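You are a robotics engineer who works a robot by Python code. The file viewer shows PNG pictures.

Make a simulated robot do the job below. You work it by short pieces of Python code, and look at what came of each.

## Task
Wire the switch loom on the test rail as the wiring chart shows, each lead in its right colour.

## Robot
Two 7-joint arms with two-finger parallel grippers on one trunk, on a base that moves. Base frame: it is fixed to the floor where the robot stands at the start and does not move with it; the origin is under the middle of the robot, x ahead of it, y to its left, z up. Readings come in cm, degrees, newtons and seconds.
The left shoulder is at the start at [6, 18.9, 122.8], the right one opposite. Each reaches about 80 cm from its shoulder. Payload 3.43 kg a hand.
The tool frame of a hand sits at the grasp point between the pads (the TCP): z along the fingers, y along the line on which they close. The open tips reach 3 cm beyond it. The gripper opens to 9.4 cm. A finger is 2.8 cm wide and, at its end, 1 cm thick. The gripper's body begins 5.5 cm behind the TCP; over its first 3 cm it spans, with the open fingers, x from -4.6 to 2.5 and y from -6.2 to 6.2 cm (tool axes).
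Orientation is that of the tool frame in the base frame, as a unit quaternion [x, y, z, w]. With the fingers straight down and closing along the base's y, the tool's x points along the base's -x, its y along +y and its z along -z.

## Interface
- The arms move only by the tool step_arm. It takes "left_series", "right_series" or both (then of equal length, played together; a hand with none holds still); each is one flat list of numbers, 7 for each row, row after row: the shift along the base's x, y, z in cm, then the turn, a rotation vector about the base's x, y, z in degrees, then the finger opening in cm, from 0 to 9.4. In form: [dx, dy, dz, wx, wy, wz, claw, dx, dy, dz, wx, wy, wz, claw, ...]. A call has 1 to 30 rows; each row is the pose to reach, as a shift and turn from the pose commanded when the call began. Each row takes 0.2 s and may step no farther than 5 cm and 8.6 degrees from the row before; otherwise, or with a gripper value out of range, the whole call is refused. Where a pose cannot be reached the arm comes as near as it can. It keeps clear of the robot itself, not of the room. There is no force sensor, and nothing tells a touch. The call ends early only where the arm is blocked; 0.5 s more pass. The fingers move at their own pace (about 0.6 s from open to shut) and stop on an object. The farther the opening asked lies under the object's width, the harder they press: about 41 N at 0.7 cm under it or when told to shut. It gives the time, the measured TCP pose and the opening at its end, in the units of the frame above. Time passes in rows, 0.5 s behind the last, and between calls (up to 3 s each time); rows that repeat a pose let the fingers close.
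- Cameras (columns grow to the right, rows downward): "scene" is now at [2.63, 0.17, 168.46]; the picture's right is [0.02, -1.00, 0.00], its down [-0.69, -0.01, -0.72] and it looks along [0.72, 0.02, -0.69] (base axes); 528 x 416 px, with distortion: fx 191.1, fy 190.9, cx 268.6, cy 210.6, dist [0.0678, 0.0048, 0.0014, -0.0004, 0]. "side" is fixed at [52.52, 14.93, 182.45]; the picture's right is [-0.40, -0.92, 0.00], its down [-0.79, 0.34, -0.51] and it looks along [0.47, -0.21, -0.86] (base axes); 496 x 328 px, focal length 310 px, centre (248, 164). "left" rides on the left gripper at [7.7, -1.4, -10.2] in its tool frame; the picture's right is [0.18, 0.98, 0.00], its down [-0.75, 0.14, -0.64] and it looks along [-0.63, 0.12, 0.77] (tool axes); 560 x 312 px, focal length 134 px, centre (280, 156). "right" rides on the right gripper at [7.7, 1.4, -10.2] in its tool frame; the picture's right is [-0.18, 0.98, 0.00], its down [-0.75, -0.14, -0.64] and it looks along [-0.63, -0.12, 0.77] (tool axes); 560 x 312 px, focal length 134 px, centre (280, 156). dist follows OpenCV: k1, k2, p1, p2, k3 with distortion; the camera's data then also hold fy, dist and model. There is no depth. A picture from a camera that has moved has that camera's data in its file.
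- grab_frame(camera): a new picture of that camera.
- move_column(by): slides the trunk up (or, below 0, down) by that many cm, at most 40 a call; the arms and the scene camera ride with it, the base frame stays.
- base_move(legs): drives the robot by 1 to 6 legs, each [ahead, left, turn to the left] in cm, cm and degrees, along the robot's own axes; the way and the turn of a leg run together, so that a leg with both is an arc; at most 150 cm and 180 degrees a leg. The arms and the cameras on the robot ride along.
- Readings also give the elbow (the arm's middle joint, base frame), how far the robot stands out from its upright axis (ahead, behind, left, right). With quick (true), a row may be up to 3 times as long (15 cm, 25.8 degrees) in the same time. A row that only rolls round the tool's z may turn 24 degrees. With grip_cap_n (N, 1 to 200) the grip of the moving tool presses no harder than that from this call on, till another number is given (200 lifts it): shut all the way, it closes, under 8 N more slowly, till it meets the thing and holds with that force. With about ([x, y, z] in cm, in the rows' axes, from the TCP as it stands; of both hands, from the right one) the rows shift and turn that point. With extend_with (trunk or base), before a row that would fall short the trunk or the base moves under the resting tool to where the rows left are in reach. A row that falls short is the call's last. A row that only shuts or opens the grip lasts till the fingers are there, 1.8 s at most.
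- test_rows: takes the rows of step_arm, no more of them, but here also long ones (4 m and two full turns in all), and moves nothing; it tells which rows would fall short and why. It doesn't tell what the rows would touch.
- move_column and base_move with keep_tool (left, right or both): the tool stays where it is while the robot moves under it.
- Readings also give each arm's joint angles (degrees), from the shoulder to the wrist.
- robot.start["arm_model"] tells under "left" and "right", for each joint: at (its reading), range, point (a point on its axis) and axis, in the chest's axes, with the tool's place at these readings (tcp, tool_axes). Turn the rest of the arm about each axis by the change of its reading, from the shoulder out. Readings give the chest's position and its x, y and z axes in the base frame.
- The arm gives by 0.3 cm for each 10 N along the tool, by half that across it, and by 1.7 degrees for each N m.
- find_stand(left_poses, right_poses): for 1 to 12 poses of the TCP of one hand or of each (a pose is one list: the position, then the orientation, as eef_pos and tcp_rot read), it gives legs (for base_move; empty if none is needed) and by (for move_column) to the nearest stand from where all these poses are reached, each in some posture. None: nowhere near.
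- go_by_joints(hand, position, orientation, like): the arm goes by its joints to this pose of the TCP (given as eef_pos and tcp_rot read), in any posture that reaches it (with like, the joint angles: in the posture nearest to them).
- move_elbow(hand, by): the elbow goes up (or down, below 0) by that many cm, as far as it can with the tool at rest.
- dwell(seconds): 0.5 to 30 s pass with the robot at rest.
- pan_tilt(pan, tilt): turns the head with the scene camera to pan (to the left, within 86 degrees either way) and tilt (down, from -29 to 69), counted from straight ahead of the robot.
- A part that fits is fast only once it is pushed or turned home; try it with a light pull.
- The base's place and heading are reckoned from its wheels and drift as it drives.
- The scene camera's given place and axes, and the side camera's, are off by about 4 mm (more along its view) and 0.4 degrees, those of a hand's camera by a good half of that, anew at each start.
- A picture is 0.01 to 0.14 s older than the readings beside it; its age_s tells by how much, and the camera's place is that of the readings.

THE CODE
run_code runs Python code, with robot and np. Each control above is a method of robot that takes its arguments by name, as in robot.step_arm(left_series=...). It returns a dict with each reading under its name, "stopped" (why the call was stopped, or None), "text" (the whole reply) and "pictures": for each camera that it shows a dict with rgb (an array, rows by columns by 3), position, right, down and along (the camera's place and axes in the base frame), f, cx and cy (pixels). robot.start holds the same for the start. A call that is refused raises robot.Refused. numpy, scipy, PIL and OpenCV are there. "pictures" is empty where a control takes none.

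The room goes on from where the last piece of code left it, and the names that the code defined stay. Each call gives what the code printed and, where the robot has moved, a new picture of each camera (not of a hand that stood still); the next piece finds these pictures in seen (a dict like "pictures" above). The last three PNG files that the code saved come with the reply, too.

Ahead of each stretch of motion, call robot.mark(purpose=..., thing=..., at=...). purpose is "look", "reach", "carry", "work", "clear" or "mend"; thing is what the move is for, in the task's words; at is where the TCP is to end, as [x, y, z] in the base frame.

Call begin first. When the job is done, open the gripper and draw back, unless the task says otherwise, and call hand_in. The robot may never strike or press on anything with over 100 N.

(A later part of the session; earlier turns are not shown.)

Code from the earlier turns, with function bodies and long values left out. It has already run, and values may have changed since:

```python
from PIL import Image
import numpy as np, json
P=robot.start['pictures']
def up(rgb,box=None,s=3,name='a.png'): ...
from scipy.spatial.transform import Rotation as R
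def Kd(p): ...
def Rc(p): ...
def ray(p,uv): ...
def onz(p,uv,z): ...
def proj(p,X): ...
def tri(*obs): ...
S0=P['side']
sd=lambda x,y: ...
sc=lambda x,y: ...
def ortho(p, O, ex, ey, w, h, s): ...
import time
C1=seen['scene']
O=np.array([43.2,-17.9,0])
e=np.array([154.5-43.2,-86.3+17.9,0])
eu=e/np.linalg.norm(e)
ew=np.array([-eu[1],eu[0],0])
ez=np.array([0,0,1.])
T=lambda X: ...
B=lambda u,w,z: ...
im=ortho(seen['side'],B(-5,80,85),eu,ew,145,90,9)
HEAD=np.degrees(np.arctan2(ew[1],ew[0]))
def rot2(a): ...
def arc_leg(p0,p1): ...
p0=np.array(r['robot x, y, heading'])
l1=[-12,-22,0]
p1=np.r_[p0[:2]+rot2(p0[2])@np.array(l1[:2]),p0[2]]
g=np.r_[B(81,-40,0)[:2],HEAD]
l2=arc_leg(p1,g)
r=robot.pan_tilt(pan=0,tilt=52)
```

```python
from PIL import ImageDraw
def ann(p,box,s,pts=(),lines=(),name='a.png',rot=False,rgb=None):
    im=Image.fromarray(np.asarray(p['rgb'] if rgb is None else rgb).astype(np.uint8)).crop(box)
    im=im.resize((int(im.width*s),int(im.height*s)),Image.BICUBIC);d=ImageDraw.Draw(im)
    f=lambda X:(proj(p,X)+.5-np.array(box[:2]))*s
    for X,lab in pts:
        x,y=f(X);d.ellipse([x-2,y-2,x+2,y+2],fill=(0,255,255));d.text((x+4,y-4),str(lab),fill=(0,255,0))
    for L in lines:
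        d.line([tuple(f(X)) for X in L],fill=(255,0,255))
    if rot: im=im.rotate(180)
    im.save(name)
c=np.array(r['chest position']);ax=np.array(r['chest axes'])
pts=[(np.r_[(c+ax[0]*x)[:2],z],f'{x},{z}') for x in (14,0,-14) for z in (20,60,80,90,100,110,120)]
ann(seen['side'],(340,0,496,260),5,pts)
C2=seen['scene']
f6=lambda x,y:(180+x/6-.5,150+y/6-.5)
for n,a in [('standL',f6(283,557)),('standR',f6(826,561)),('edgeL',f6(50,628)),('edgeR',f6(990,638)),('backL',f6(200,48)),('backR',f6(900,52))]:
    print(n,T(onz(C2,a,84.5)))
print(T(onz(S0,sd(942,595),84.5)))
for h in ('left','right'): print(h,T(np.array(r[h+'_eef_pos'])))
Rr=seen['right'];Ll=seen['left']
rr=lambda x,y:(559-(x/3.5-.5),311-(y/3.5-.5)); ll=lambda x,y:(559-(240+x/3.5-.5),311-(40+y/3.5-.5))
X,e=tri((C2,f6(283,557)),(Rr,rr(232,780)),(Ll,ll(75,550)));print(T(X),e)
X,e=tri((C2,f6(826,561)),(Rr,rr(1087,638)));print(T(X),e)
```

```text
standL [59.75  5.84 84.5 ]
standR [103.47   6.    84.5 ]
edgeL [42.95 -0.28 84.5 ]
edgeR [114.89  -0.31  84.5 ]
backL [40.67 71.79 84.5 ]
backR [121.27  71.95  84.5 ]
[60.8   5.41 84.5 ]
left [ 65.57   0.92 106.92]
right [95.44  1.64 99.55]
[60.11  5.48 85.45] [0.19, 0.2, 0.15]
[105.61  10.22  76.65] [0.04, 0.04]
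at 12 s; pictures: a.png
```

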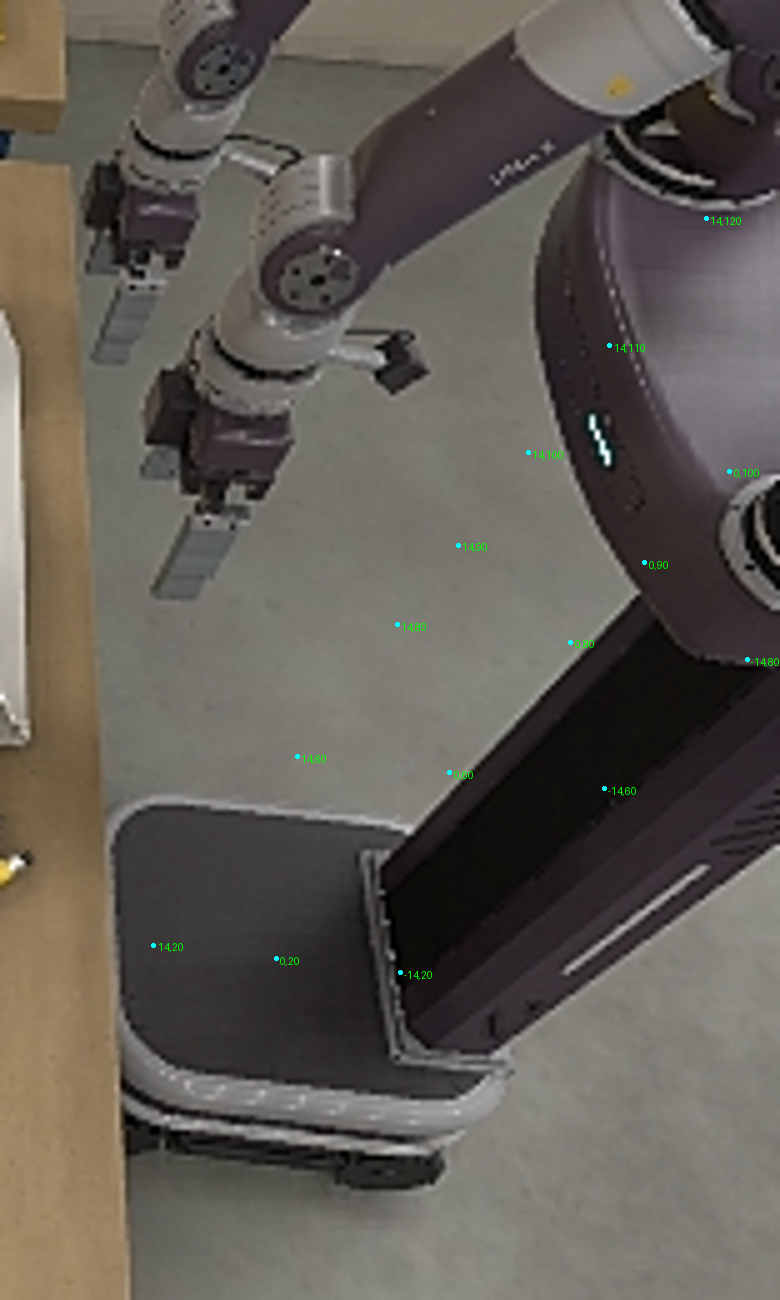

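```python
LAST=[r]
def cur(h):
    r=LAST[0];return np.array(r[h+'_eef_pos'],float),R.from_quat(r[h+'_tcp_rot'])
def toolR(psi,pitch=0.):
    a=np.radians(psi);d=np.cos(a)*eu+np.sin(a)*ew
    M=np.array([-d,np.cross(ez,d),-ez]).T
    return R.from_rotvec(-np.cross(ez,d)*np.radians(pitch))*R.from_matrix(M)   # pitch>0: plug nose up
def psi_of(Rt):
    d=-Rt.as_matrix()[:,0];return np.degrees(np.arctan2(d@ew,d@eu))
def pitch_of(Rt):
    return np.degrees(np.arcsin(-Rt.as_matrix()[2,0]))
def show(r=None):
    r=r or LAST[0]
    for h in ('left','right'):
        p=np.array(r[h+'_eef_pos']);Rt=R.from_quat(r[h+'_tcp_rot'])
        print(h,T(p),'psi %.1f pitch %.1f roll %.1f'%(psi_of(Rt),pitch_of(Rt),np.degrees(np.arcsin(Rt.as_matrix()[2,1]))),'w',r[h+'_gripper_width'],'q',r[h+'_joint angles'],'elbow',T(np.array(r[h+'_elbow'])))
    print('t',r['time_s'],'base',T(np.r_[r['robot x, y, heading'][:2],r['chest position'][2]]),'hd %.1f'%(r['robot x, y, heading'][2]-np.degrees(np.arctan2(eu[1],eu[0]))),'stopped',r['stopped'],[l for l in r['text'].split('\n') if ':' not in l or l.split(':')[0] not in robot.start])
def ease(n):
    t=np.arange(1,n+1)/n;return t-np.sin(2*np.pi*t)/(2*np.pi)*0.6
robot.mark(purpose="reach",thing="red lead",at=[float(x) for x in B(62,27,120)])
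r=robot.move_column(by=8);LAST[0]=r
n=6;s=ease(n)
dl=-9*eu-12*ew+5*ez; dr=-5*eu+13*ez
r=robot.step_arm(left_series=[float(x) for t in s for x in [*(dl*t),0,0,0,9.4-5.4*t]],right_series=[float(x) for t in s for x in [*(dr*t),0,0,0,9.4-5.4*t]]);LAST[0]=r;show()
S3=dict(r['pictures'])
```

```text
left [ 56.4  -11.09 119.8 ] psi 90.4 pitch -0.2 roll 0.1 w 3.99 q [11.6, 0.0, 13.0, 134.3, -0.3, 32.8, -11.5] elbow [ 60.47 -28.52 161.65]
right [ 90.58   1.45 120.73] psi 90.5 pitch -0.3 roll -0.2 w 4.01 q [-13.3, 16.9, 13.4, 104.9, -0.2, 45.0, 13.5] elbow [ 95.79 -19.49 158.21]
t 15.8 base [ 80.72 -40.76 130.75] hd 90.7 stopped None ["left joints allow a turn about the tool's z of: [160.0, -180.0]", "right joints allow a turn about the tool's z of: [160.0, -180.0]"]
at 16 s; pictures: scene, right, left, side
```

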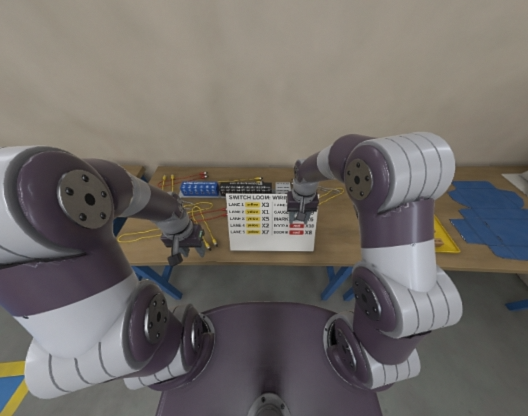

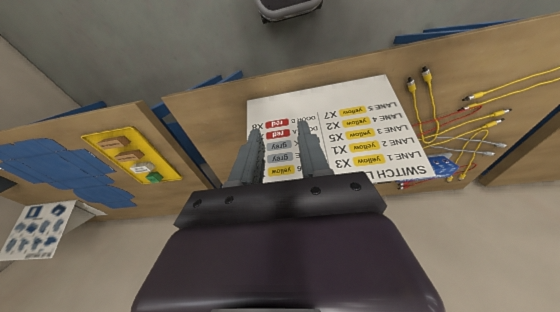

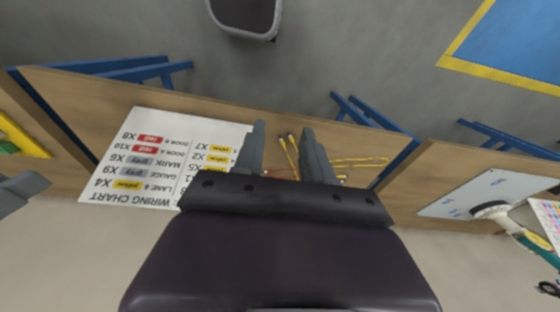

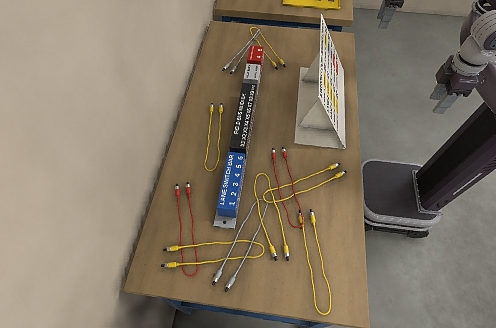

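```python
def drive(u,w,hd=90,**k):
    p0=np.array(LAST[0]['robot x, y, heading']);g=np.r_[B(u,w,0)[:2],np.degrees(np.arctan2(eu[1],eu[0]))+hd]
    r=robot.base_move(legs=[arc_leg(p0,g)],**k);LAST[0]=r;show();return r
r=drive(54,-15)
r=robot.pan_tilt(pan=0,tilt=60);LAST[0]=r
```

```text
left [ 29.8   15.32 119.82] psi 89.9 pitch -0.2 roll 0.1 w 3.99 q [11.5, 0.0, 13.0, 134.3, -0.3, 32.8, -11.3] elbow [ 33.26  -2.05 161.52]
right [ 63.95  27.42 120.61] psi 89.9 pitch -0.2 roll 0.1 w 4.01 q [-13.3, 16.6, 13.5, 105.1, 0.0, 44.8, 13.3] elbow [ 69.08   6.2  157.85]
t 18.7 base [ 53.83 -14.78 130.68] hd 90.0 stopped None []
at 20 s; pictures: scene, right, left, side
```

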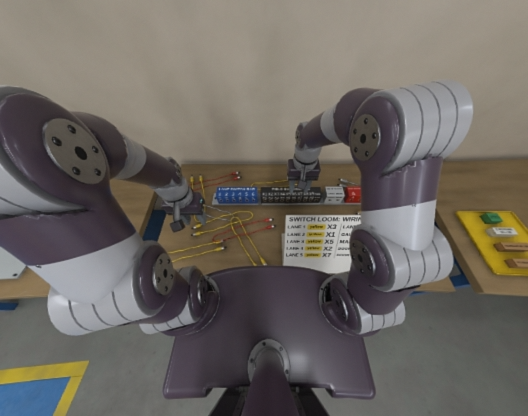

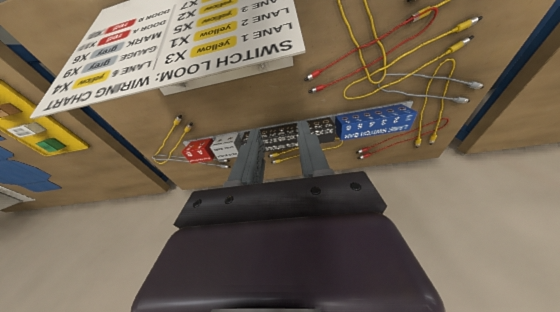

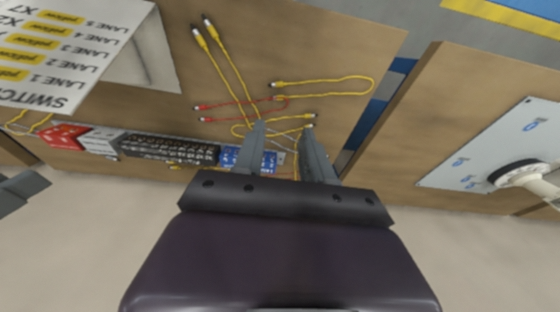

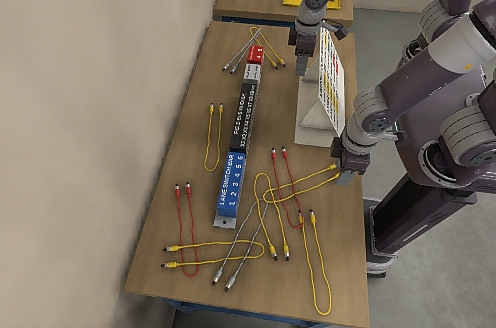

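```python
S4=dict(seen)
g1=robot.grab_frame(camera='right');print(g1.keys());
p=g1['pictures']['right'];print(np.abs(p['rgb'].astype(int)-seen['right']['rgb']).mean(),p['position'],seen['right']['position'],repr(p['position'][0]),repr(p['along'][0]))
def grid(im,u0,w1,s,step=5,lab=True):
    I=Image.fromarray(im);d=ImageDraw.Draw(I,'RGBA')
    for u in np.arange(np.ceil(u0/step)*step,u0+I.width/s,step):
        d.line([((u-u0)*s,0),((u-u0)*s,I.height)],fill=(0,255,255,50));d.text(((u-u0)*s+2,0),'%g'%u,fill=(0,255,0,255))
    for w in np.arange(np.floor(w1/step)*step,w1-I.height/s,-step):
        d.line([(0,(w1-w)*s),(I.width,(w1-w)*s)],fill=(0,255,255,50));d.text((0,(w1-w)*s+1),'%g'%w,fill=(0,255,0,255))
    return I
def top(p,u0,u1,w0,w1,z,s,step=5): return grid(ortho(p,B(u0,w1,z),eu,ew,u1-u0,w1-w0,s),u0,w1,s,step)
def front(p,u0,u1,z0,z1,w,s,step=5): return grid(ortho(p,B(u0,w,z1),eu,ez,u1-u0,z1-z0,s),u0,z1,s,step)
def stack(ims,name='a.png',h=False):
    if h: W=sum(i.width+4 for i in ims);H=max(i.height for i in ims)
    else: W=max(i.width for i in ims);H=sum(i.height+4 for i in ims)
    I=Image.new('RGB',(W,H));o=0
    for i in ims:
        I.paste(i,(o,0) if h else (0,o));o+=(i.width if h else i.height)+4
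    I.save(name)
stack([top(S4[c],0,65,5,50,85.3,16) for c in ('right','side')],'a.png')
stack([front(S4[c],22,108,82,95,41.5,16) for c in ('right','left','scene')],'b.png')
up(np.rot90(S4['right']['rgb'],2),(60,130,400,312),4,'c.png')
```

```text
dict_keys(['stopped', 'text', 'taken', 'pictures'])
4.368624084249085 [106.8  -33.82 130.96] [106.8  -33.82 130.96] np.float64(106.8) np.float64(0.4344)
at 20 s; pictures: a.png, b.png, c.png
```

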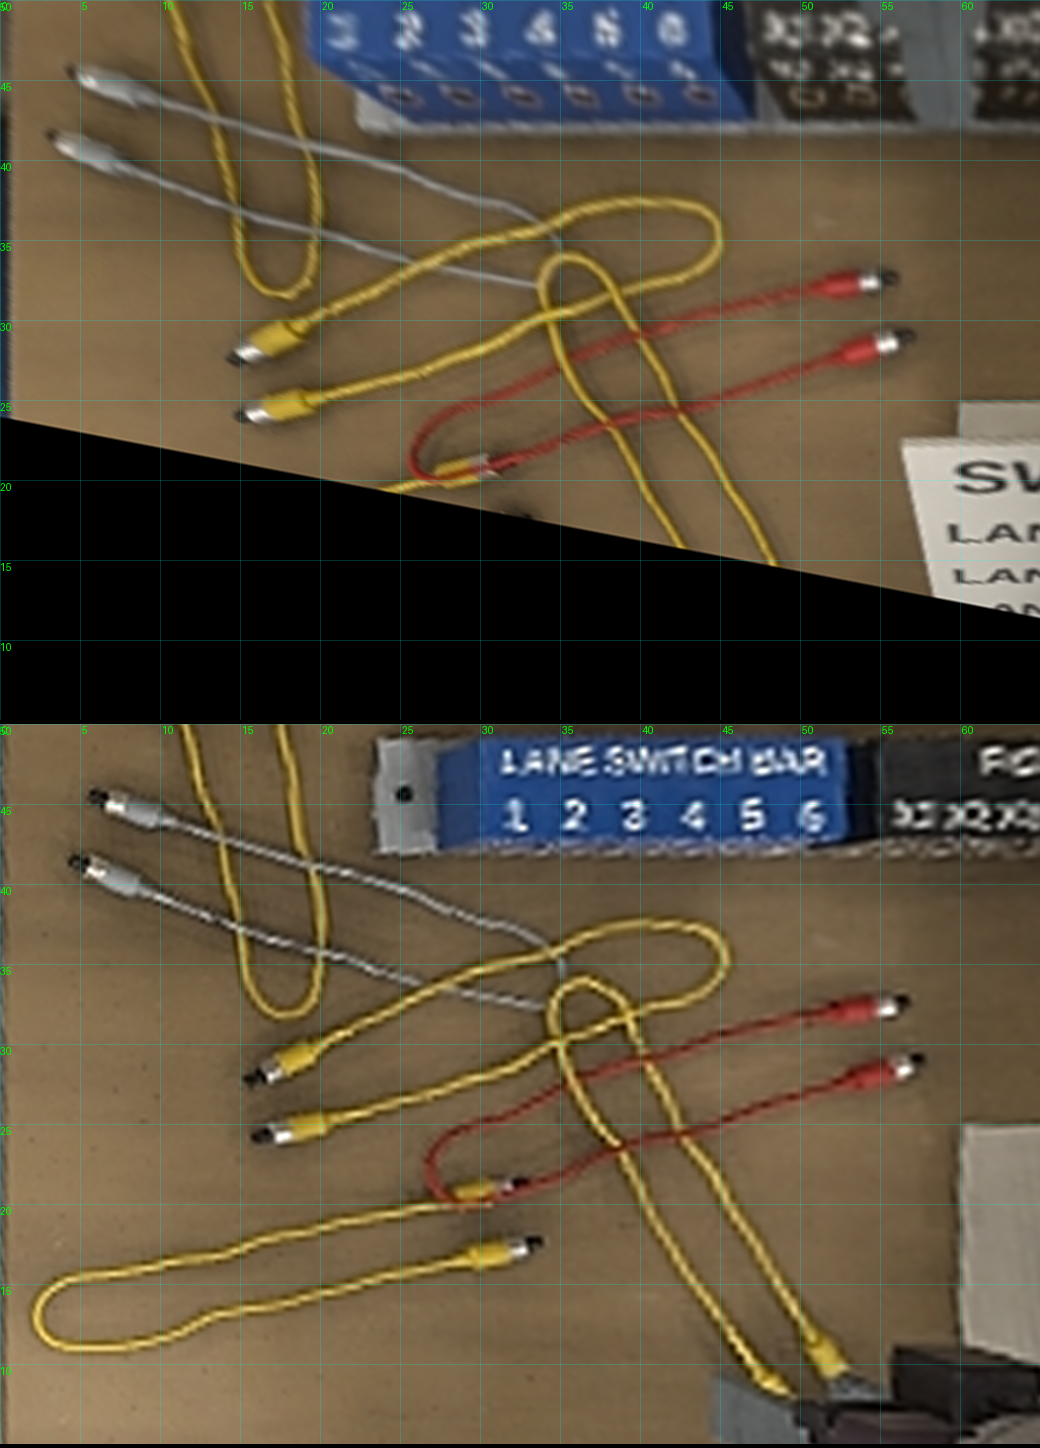

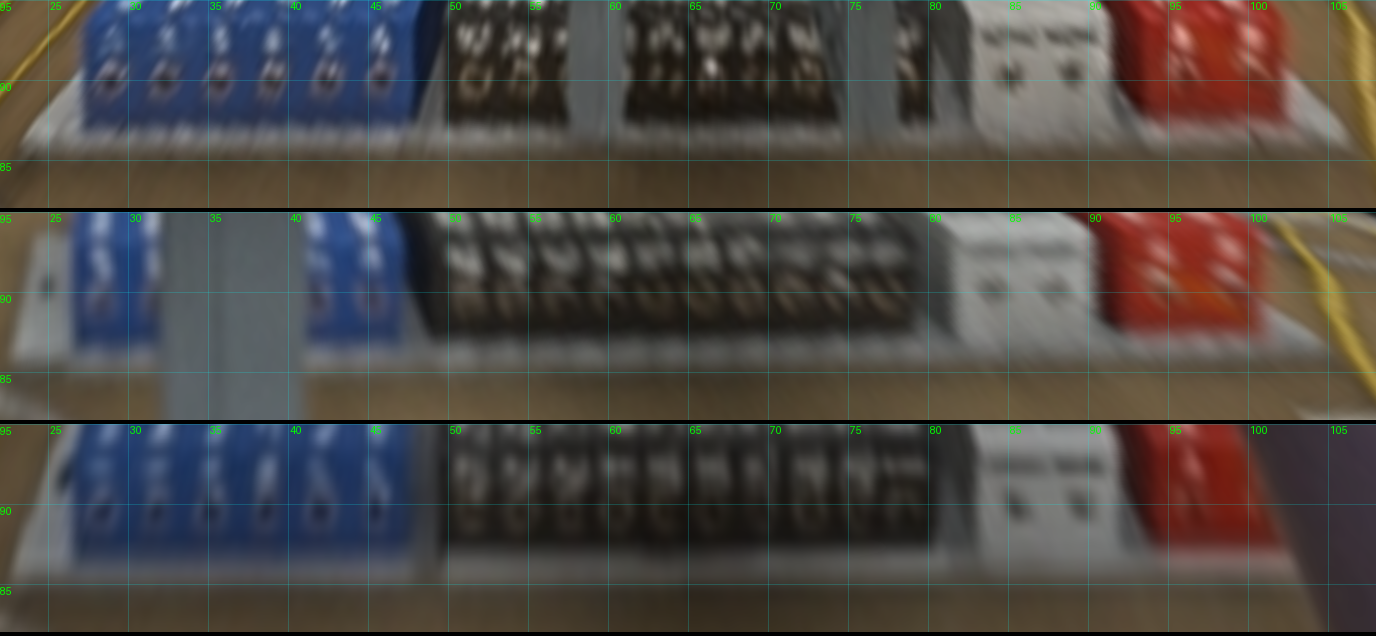

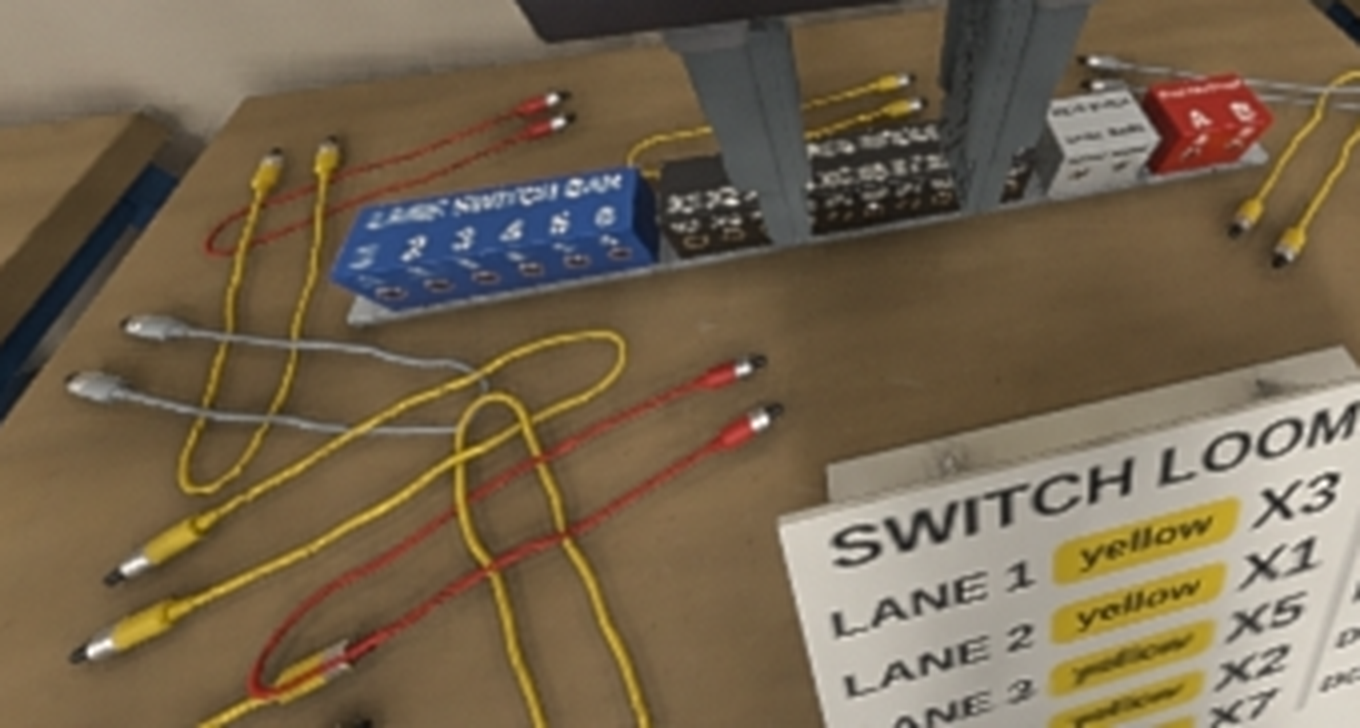

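```python
def snap(c,n=8):
    ps=[robot.grab_frame(camera=c)['pictures'][c] for i in range(n)]
    p=dict(ps[-1]);p['rgb']=np.mean([q['rgb'].astype(np.float32) for q in ps],0).round().astype(np.uint8)
    if c in('left','right'):
        p['tcp']=np.array(LAST[0][c+'_eef_pos']);p['Rt']=R.from_quat(LAST[0][c+'_tcp_rot']).as_matrix()
    p['cam']=c
    return p
t0=time.time()
A4={c:snap(c,10) for c in ('right','left','side','scene')};print(time.time()-t0)
stack([top(A4[c],22,58,15,40,85.3,26,50) for c in ('right','side')],'a.png')
stack([front(A4[c],22,108,82,95,42.7,16) for c in ('right','left','scene')],'b.png')
```

```text
7.803738355636597
at 20 s; pictures: a.png, b.png
```

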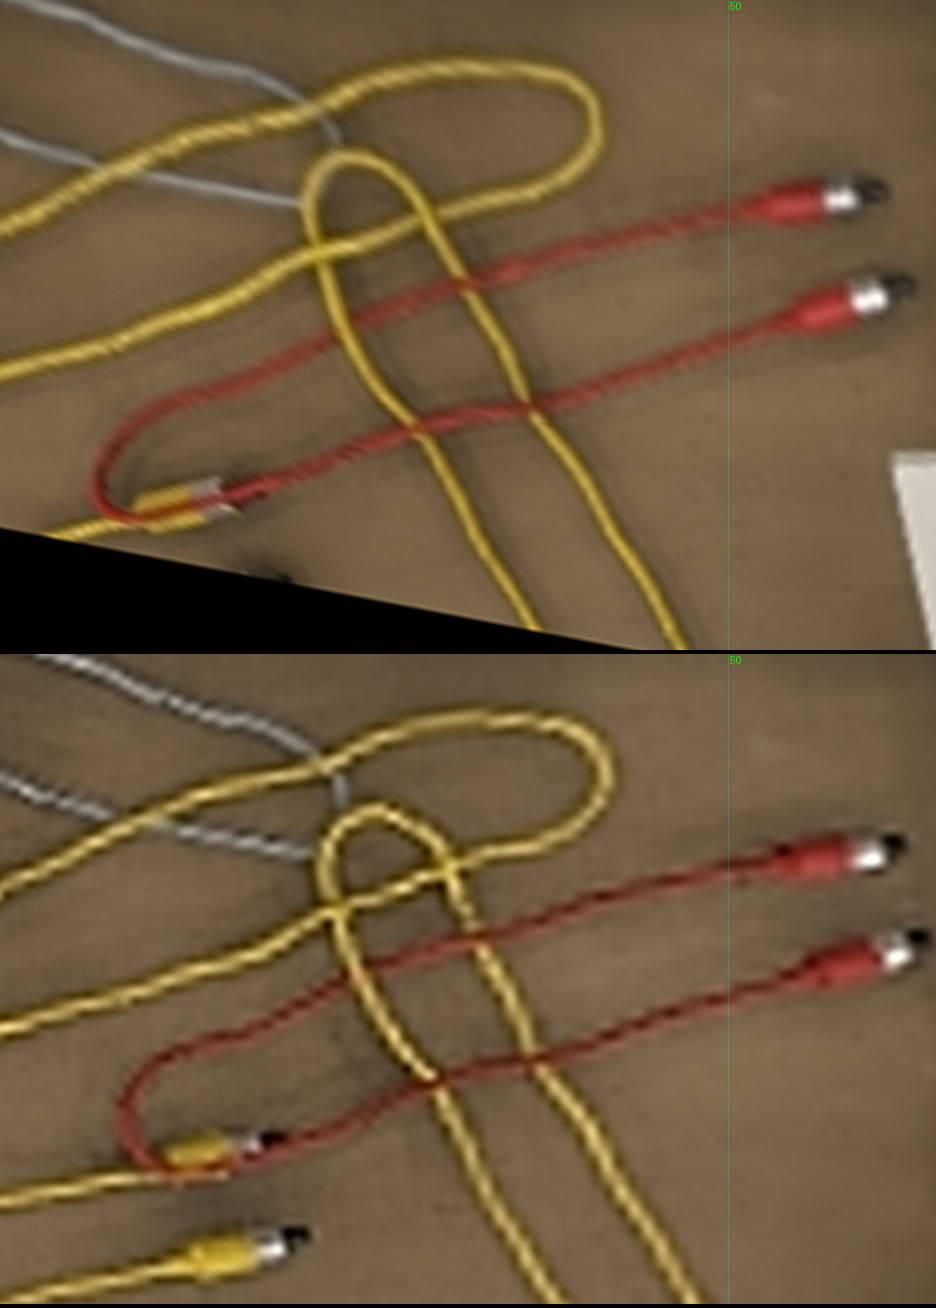

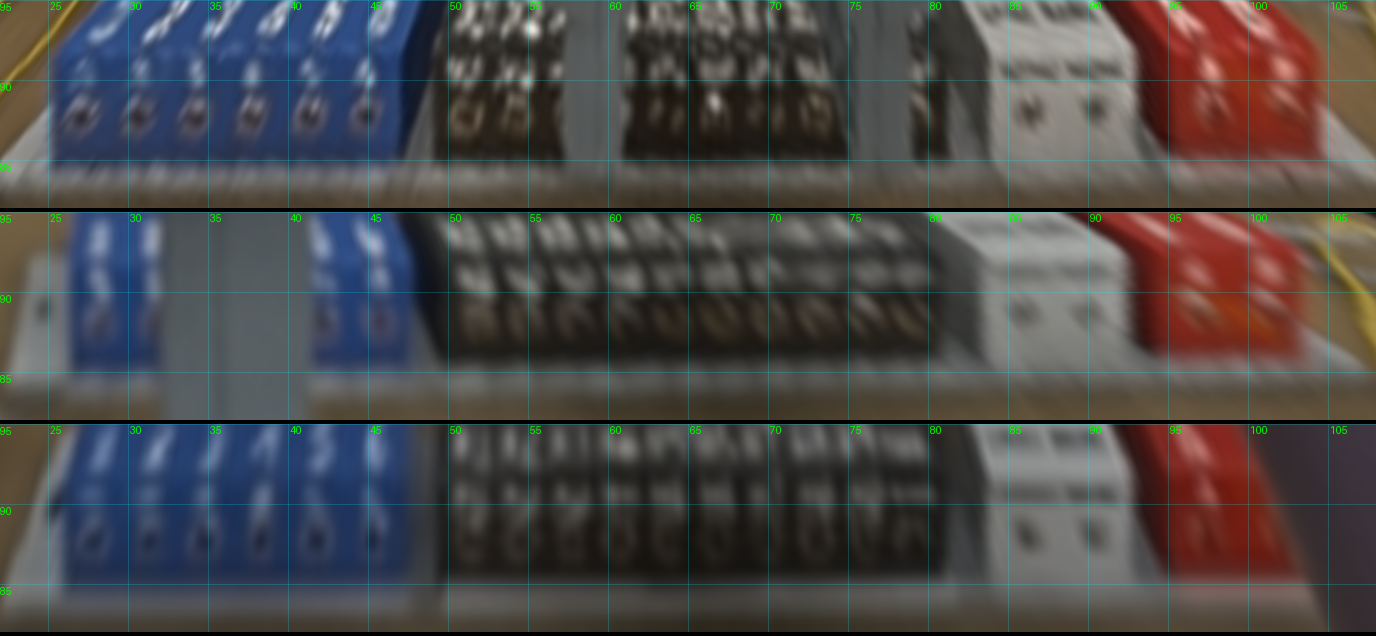

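```python
def state(h):
    p,Rt=cur(h);return np.r_[T(p),psi_of(Rt),pitch_of(Rt),LAST[0][h+'_gripper_width']]
PSI={'left':90.,'right':90.}   # unwrapped yaw
def start_state(h):
    s=state(h);s[3]+=360*np.round((PSI[h]-s[3])/360)
    if CLAW[h] is not None: s[5]=CLAW[h]
    return s
CLAW={'left':4.,'right':4.}
def dense(W,rad):
    W=[np.array(w,float) for w in W];out=[W[0]]
    seg=lambda a,b:[a+(b-a)*t for t in np.linspace(0,1,40)[1:]]
    L=lambda a,b:max(np.linalg.norm((b-a)[:3]),1e-6)
    for i in range(1,len(W)-1):
        r_=rad[i-1] if hasattr(rad,'__len__') else rad
        a=W[i]+(W[i-1]-W[i])*min(.5,r_/L(W[i],W[i-1]));b=W[i]+(W[i+1]-W[i])*min(.5,r_/L(W[i],W[i+1]))
        out+=seg(out[-1],a)
        out+=[(1-t)**2*a+2*t*(1-t)*W[i]+t*t*b for t in np.linspace(0,1,30)[1:]]
    out+=seg(out[-1],W[-1]);return np.array(out)
def timed(D,v=4.4,wv=8.0,n=None,acc=2.,dec=2.5):
    d=np.diff(D,axis=0)
    ds=np.maximum.reduce([np.linalg.norm(d[:,:3],axis=1)/v,np.hypot(d[:,3],d[:,4])/wv,np.abs(d[:,5])/3.])+1e-9
    s=np.r_[0,np.cumsum(ds)];S=s[-1]
    if n is None: n=max(2,int(np.ceil(S+(acc+dec)/2-.3)))
    t=np.linspace(0,n,2001);vel=np.minimum(1,np.minimum(t/acc,(n-t)/dec));c=np.r_[0,np.cumsum((vel[1:]+vel[:-1])/2)];c*=S/c[-1]
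    sk=np.interp(np.arange(1,n+1),t,c)
    return np.array([np.interp(sk,s,D[:,j]) for j in range(6)]).T
def plan(h,W,rad=5,n=None,**k):
    s=start_state(h);full=[s]
    for w in W:
        w=list(w)+[None]*(6-len(w));full.append(np.array([full[-1][j] if w[j] is None else w[j] for j in range(6)]))
    return timed(dense(full,rad),n=n,**k)
def rows_of(h,Q,p0=None,R0=None):
    if p0 is None: p0,R0=cur(h)
    out=[]
    for q in Q:
        rv=(toolR(q[3],q[4])*R0.inv()).as_rotvec(degrees=True)
        out+=[*(B(*q[:3])-p0),*rv,min(9.4,max(0,q[5]))]
    return [round(float(x),3) for x in out]
LOG=[]
def run(Qs,test=False,**k):
    if test:
        t=robot.test_rows(**{h+'_series':rows_of(h,Q) for h,Q in Qs.items()});print('TEST',t['text']);return t
    r=robot.step_arm(**{h+'_series':rows_of(h,Q) for h,Q in Qs.items()},**k);LAST[0]=r
    for h,Q in Qs.items(): PSI[h]=Q[-1][3];CLAW[h]=Q[-1][5]
    show();return r
def go(h,W,rad=5,test=False,v=4.4,**k):
    Q=plan(h,W,rad,v=v);print(len(Q),'rows');return run({h:Q},test,**k)
def mark(purpose,thing,q): robot.mark(purpose=purpose,thing=thing,at=[round(float(x),1) for x in B(*q[:3])])
W=[(55,32,114,45,0,3.6),(51.8,32.1,95,8,0,3.6)]
go('right',W,8,test=True)
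mark('reach','red lead, first plug',(52.8,32.2,88.2))
go('right',W,8)
V={};V['r1']=snap('right')
up(np.rot90(V['r1']['rgb'],2),(100,100,460,312),4,'a.png')
```

```text
13 rows
TEST every row is in reach
13 rows
left [ 29.8   15.31 119.82] psi 89.9 pitch -0.2 roll 0.1 w 3.99 q [11.5, 0.0, 13.0, 134.4, -0.3, 32.8, -11.3] elbow [ 33.38  -1.93 161.39]
right [51.88 32.16 94.93] psi 7.9 pitch 0.2 roll -0.2 w 3.63 q [-26.8, 61.1, 18.5, 72.6, -0.2, 28.0, 109.0] elbow [ 58.92  18.1  137.93]
t 23.0 base [ 53.84 -14.79 130.68] hd 90.0 stopped None ["right joints allow a turn about the tool's z of: [60.0, -280.0]"]
at 23 s; pictures: scene, right, side, a.png
```

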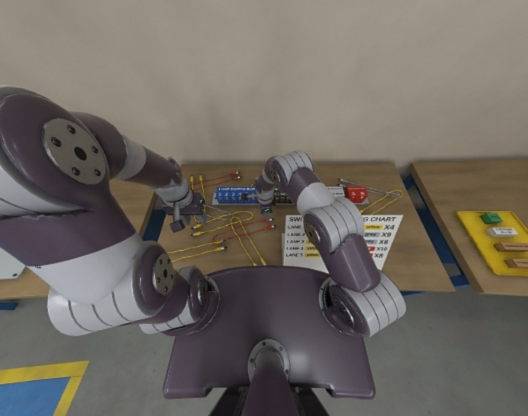

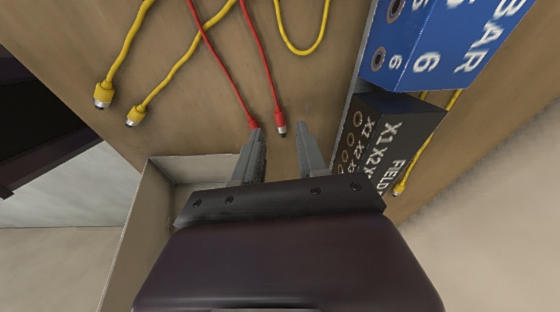

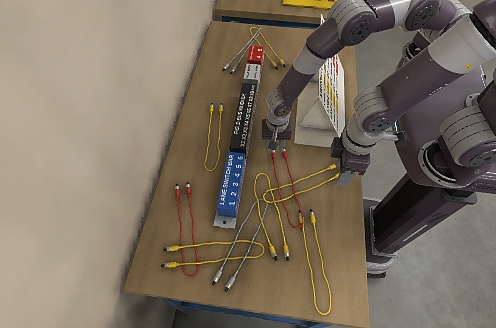

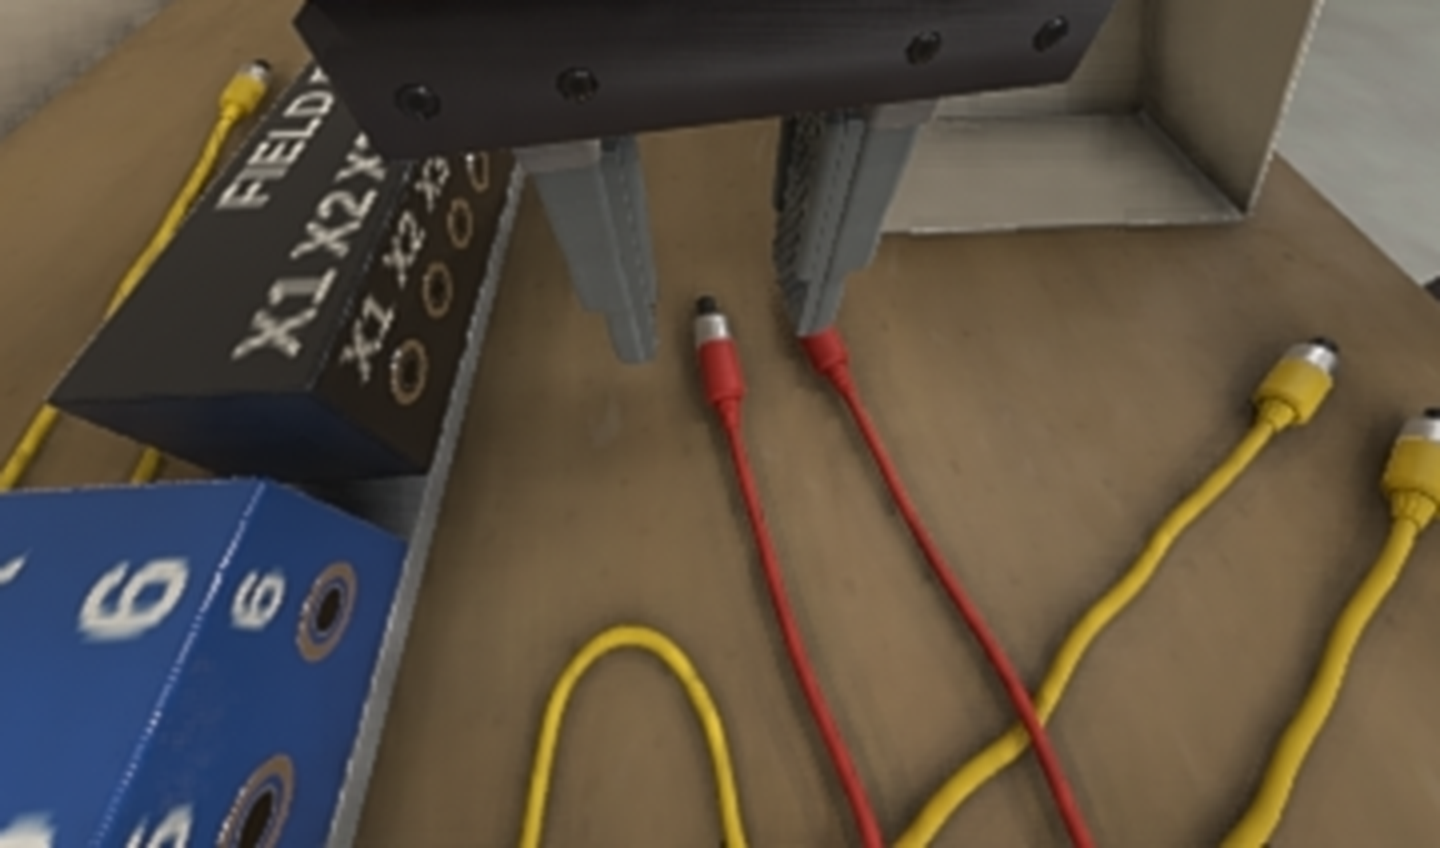

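```python
stack([top(p,46,62,25,37,85.7,45,1) for p in (V['r1'],A4['right'])],'a.png',h=True)
stack([front(p,38,62,84,94,42.2,50,1) for p in (V['r1'],A4['right'])],'b.png')
```

```text
at 23 s; pictures: a.png, b.png
```

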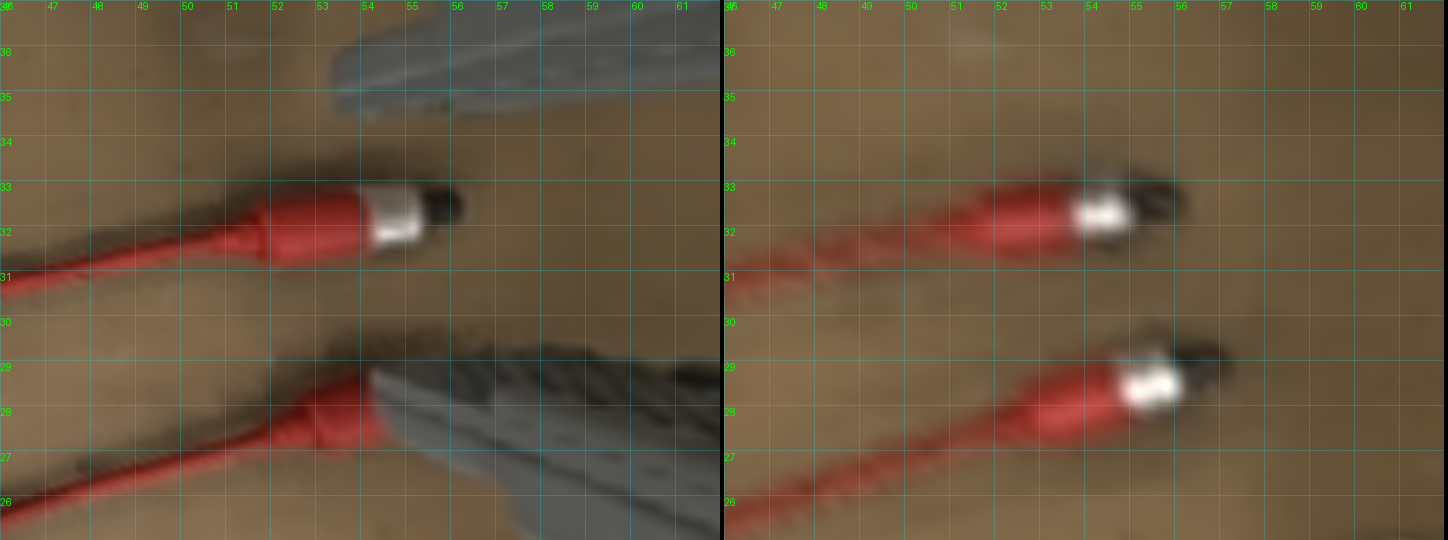

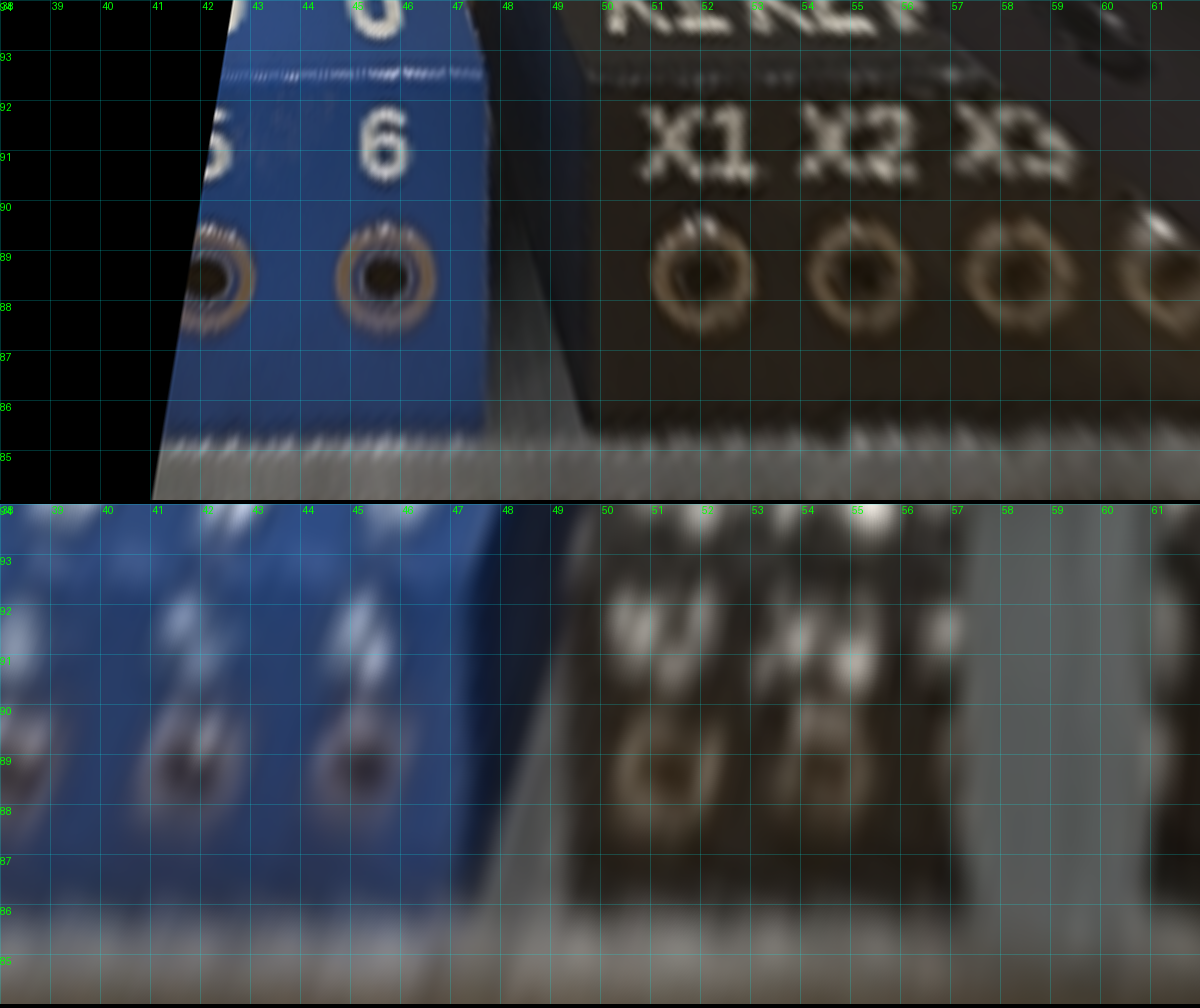

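```python
def cam_in_tool(p,tcp,Rt): return Rt.T@(np.array(p['position'])-tcp), Rc(p)@Rt
for h in ('right','left'):
    for p,tcp,Rt in [(P[h],np.array(robot.start[h+'_eef_pos']),R.from_quat(robot.start[h+'_tcp_rot']).as_matrix()),(A4[h],A4[h]['tcp'],A4[h]['Rt'])]+([(V['r1'],V['r1']['tcp'],V['r1']['Rt'])] if h=='right' else []):
        c,M=cam_in_tool(p,tcp,Rt);print(h,c,np.round(M,4).tolist())
def crop(p,box,s,pts=(),lines=(),gridpx=10,gain=1.):
    rgb=np.clip(np.asarray(p['rgb']).astype(float)*gain,0,255).astype(np.uint8)
    im=Image.fromarray(rgb).crop(box);im=im.resize((int(im.width*s),int(im.height*s)),Image.BICUBIC);d=ImageDraw.Draw(im,'RGBA')
    g=lambda uv:(np.array(uv)+.5-np.array(box[:2]))*s
    if gridpx:
        for x in range(-(-box[0]//gridpx)*gridpx,box[2],gridpx): X=g((x,0))[0];d.line([(X,0),(X,im.height)],fill=(0,255,255,45));d.text((X+2,0),str(x),fill=(0,255,0,255))
        for y in range(-(-box[1]//gridpx)*gridpx,box[3],gridpx): Y=g((0,y))[1];d.line([(0,Y),(im.width,Y)],fill=(0,255,255,45));d.text((0,Y+1),str(y),fill=(0,255,0,255))
    for X in pts:
        x,y=g(proj(p,X));d.ellipse([x-1.5,y-1.5,x+1.5,y+1.5],fill=(255,0,255,255))
    for L in lines: d.line([tuple(g(uv)) for uv in proj(p,np.array(L))],fill=(255,0,255,200))
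    return im
def tipbox(tcp,Rt,w):
    return [[tcp+Rt@np.array([x,sg*y,3]) for x,y in [(1.4,w/2),(1.4,w/2+1),(-1.4,w/2+1),(-1.4,w/2),(1.4,w/2)]] for sg in(1,-1)]
h='right'
i1=crop(P[h],(215,105,350,165),11,lines=tipbox(np.array(robot.start[h+'_eef_pos']),R.from_quat(robot.start[h+'_tcp_rot']).as_matrix(),9.38),gain=1.3)
i2=crop(V['r1'],(215,105,350,165),11,lines=tipbox(V['r1']['tcp'],V['r1']['Rt'],3.63),gain=1.3)
stack([i1,i2])
h='left'
i1=crop(P[h],(215,105,350,165),11,lines=tipbox(np.array(robot.start[h+'_eef_pos']),R.from_quat(robot.start[h+'_tcp_rot']).as_matrix(),9.38),gain=1.3)
i2=crop(A4[h],(215,105,350,165),11,lines=tipbox(A4[h]['tcp'],A4[h]['Rt'],3.99),gain=1.3)
stack([i1,i2],'b.png')
```

```text
right [  7.71   1.38 -10.34] [[-0.1843, 0.9829, 0.0011], [-0.7528, -0.1405, -0.6431], [-0.6319, -0.1194, 0.7658]]
right [  7.73   1.45 -10.33] [[-0.1873, 0.9823, 0.0039], [-0.7521, -0.1409, -0.6439], [-0.6319, -0.1235, 0.7651]]
right [  7.72   1.41 -10.19] [[-0.183, 0.9831, 0.0004], [-0.7529, -0.14, -0.6431], [-0.6322, -0.118, 0.7658]]
left [  7.68  -1.48 -10.06] [[0.1837, 0.983, -0.0003], [-0.7531, 0.1406, -0.6427], [-0.6317, 0.1183, 0.7661]]
left [  7.57  -1.54 -10.22] [[0.1842, 0.9829, -0.0], [-0.7544, 0.1413, -0.6411], [-0.6301, 0.1181, 0.7675]]
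at 23 s; pictures: a.png, b.png
```

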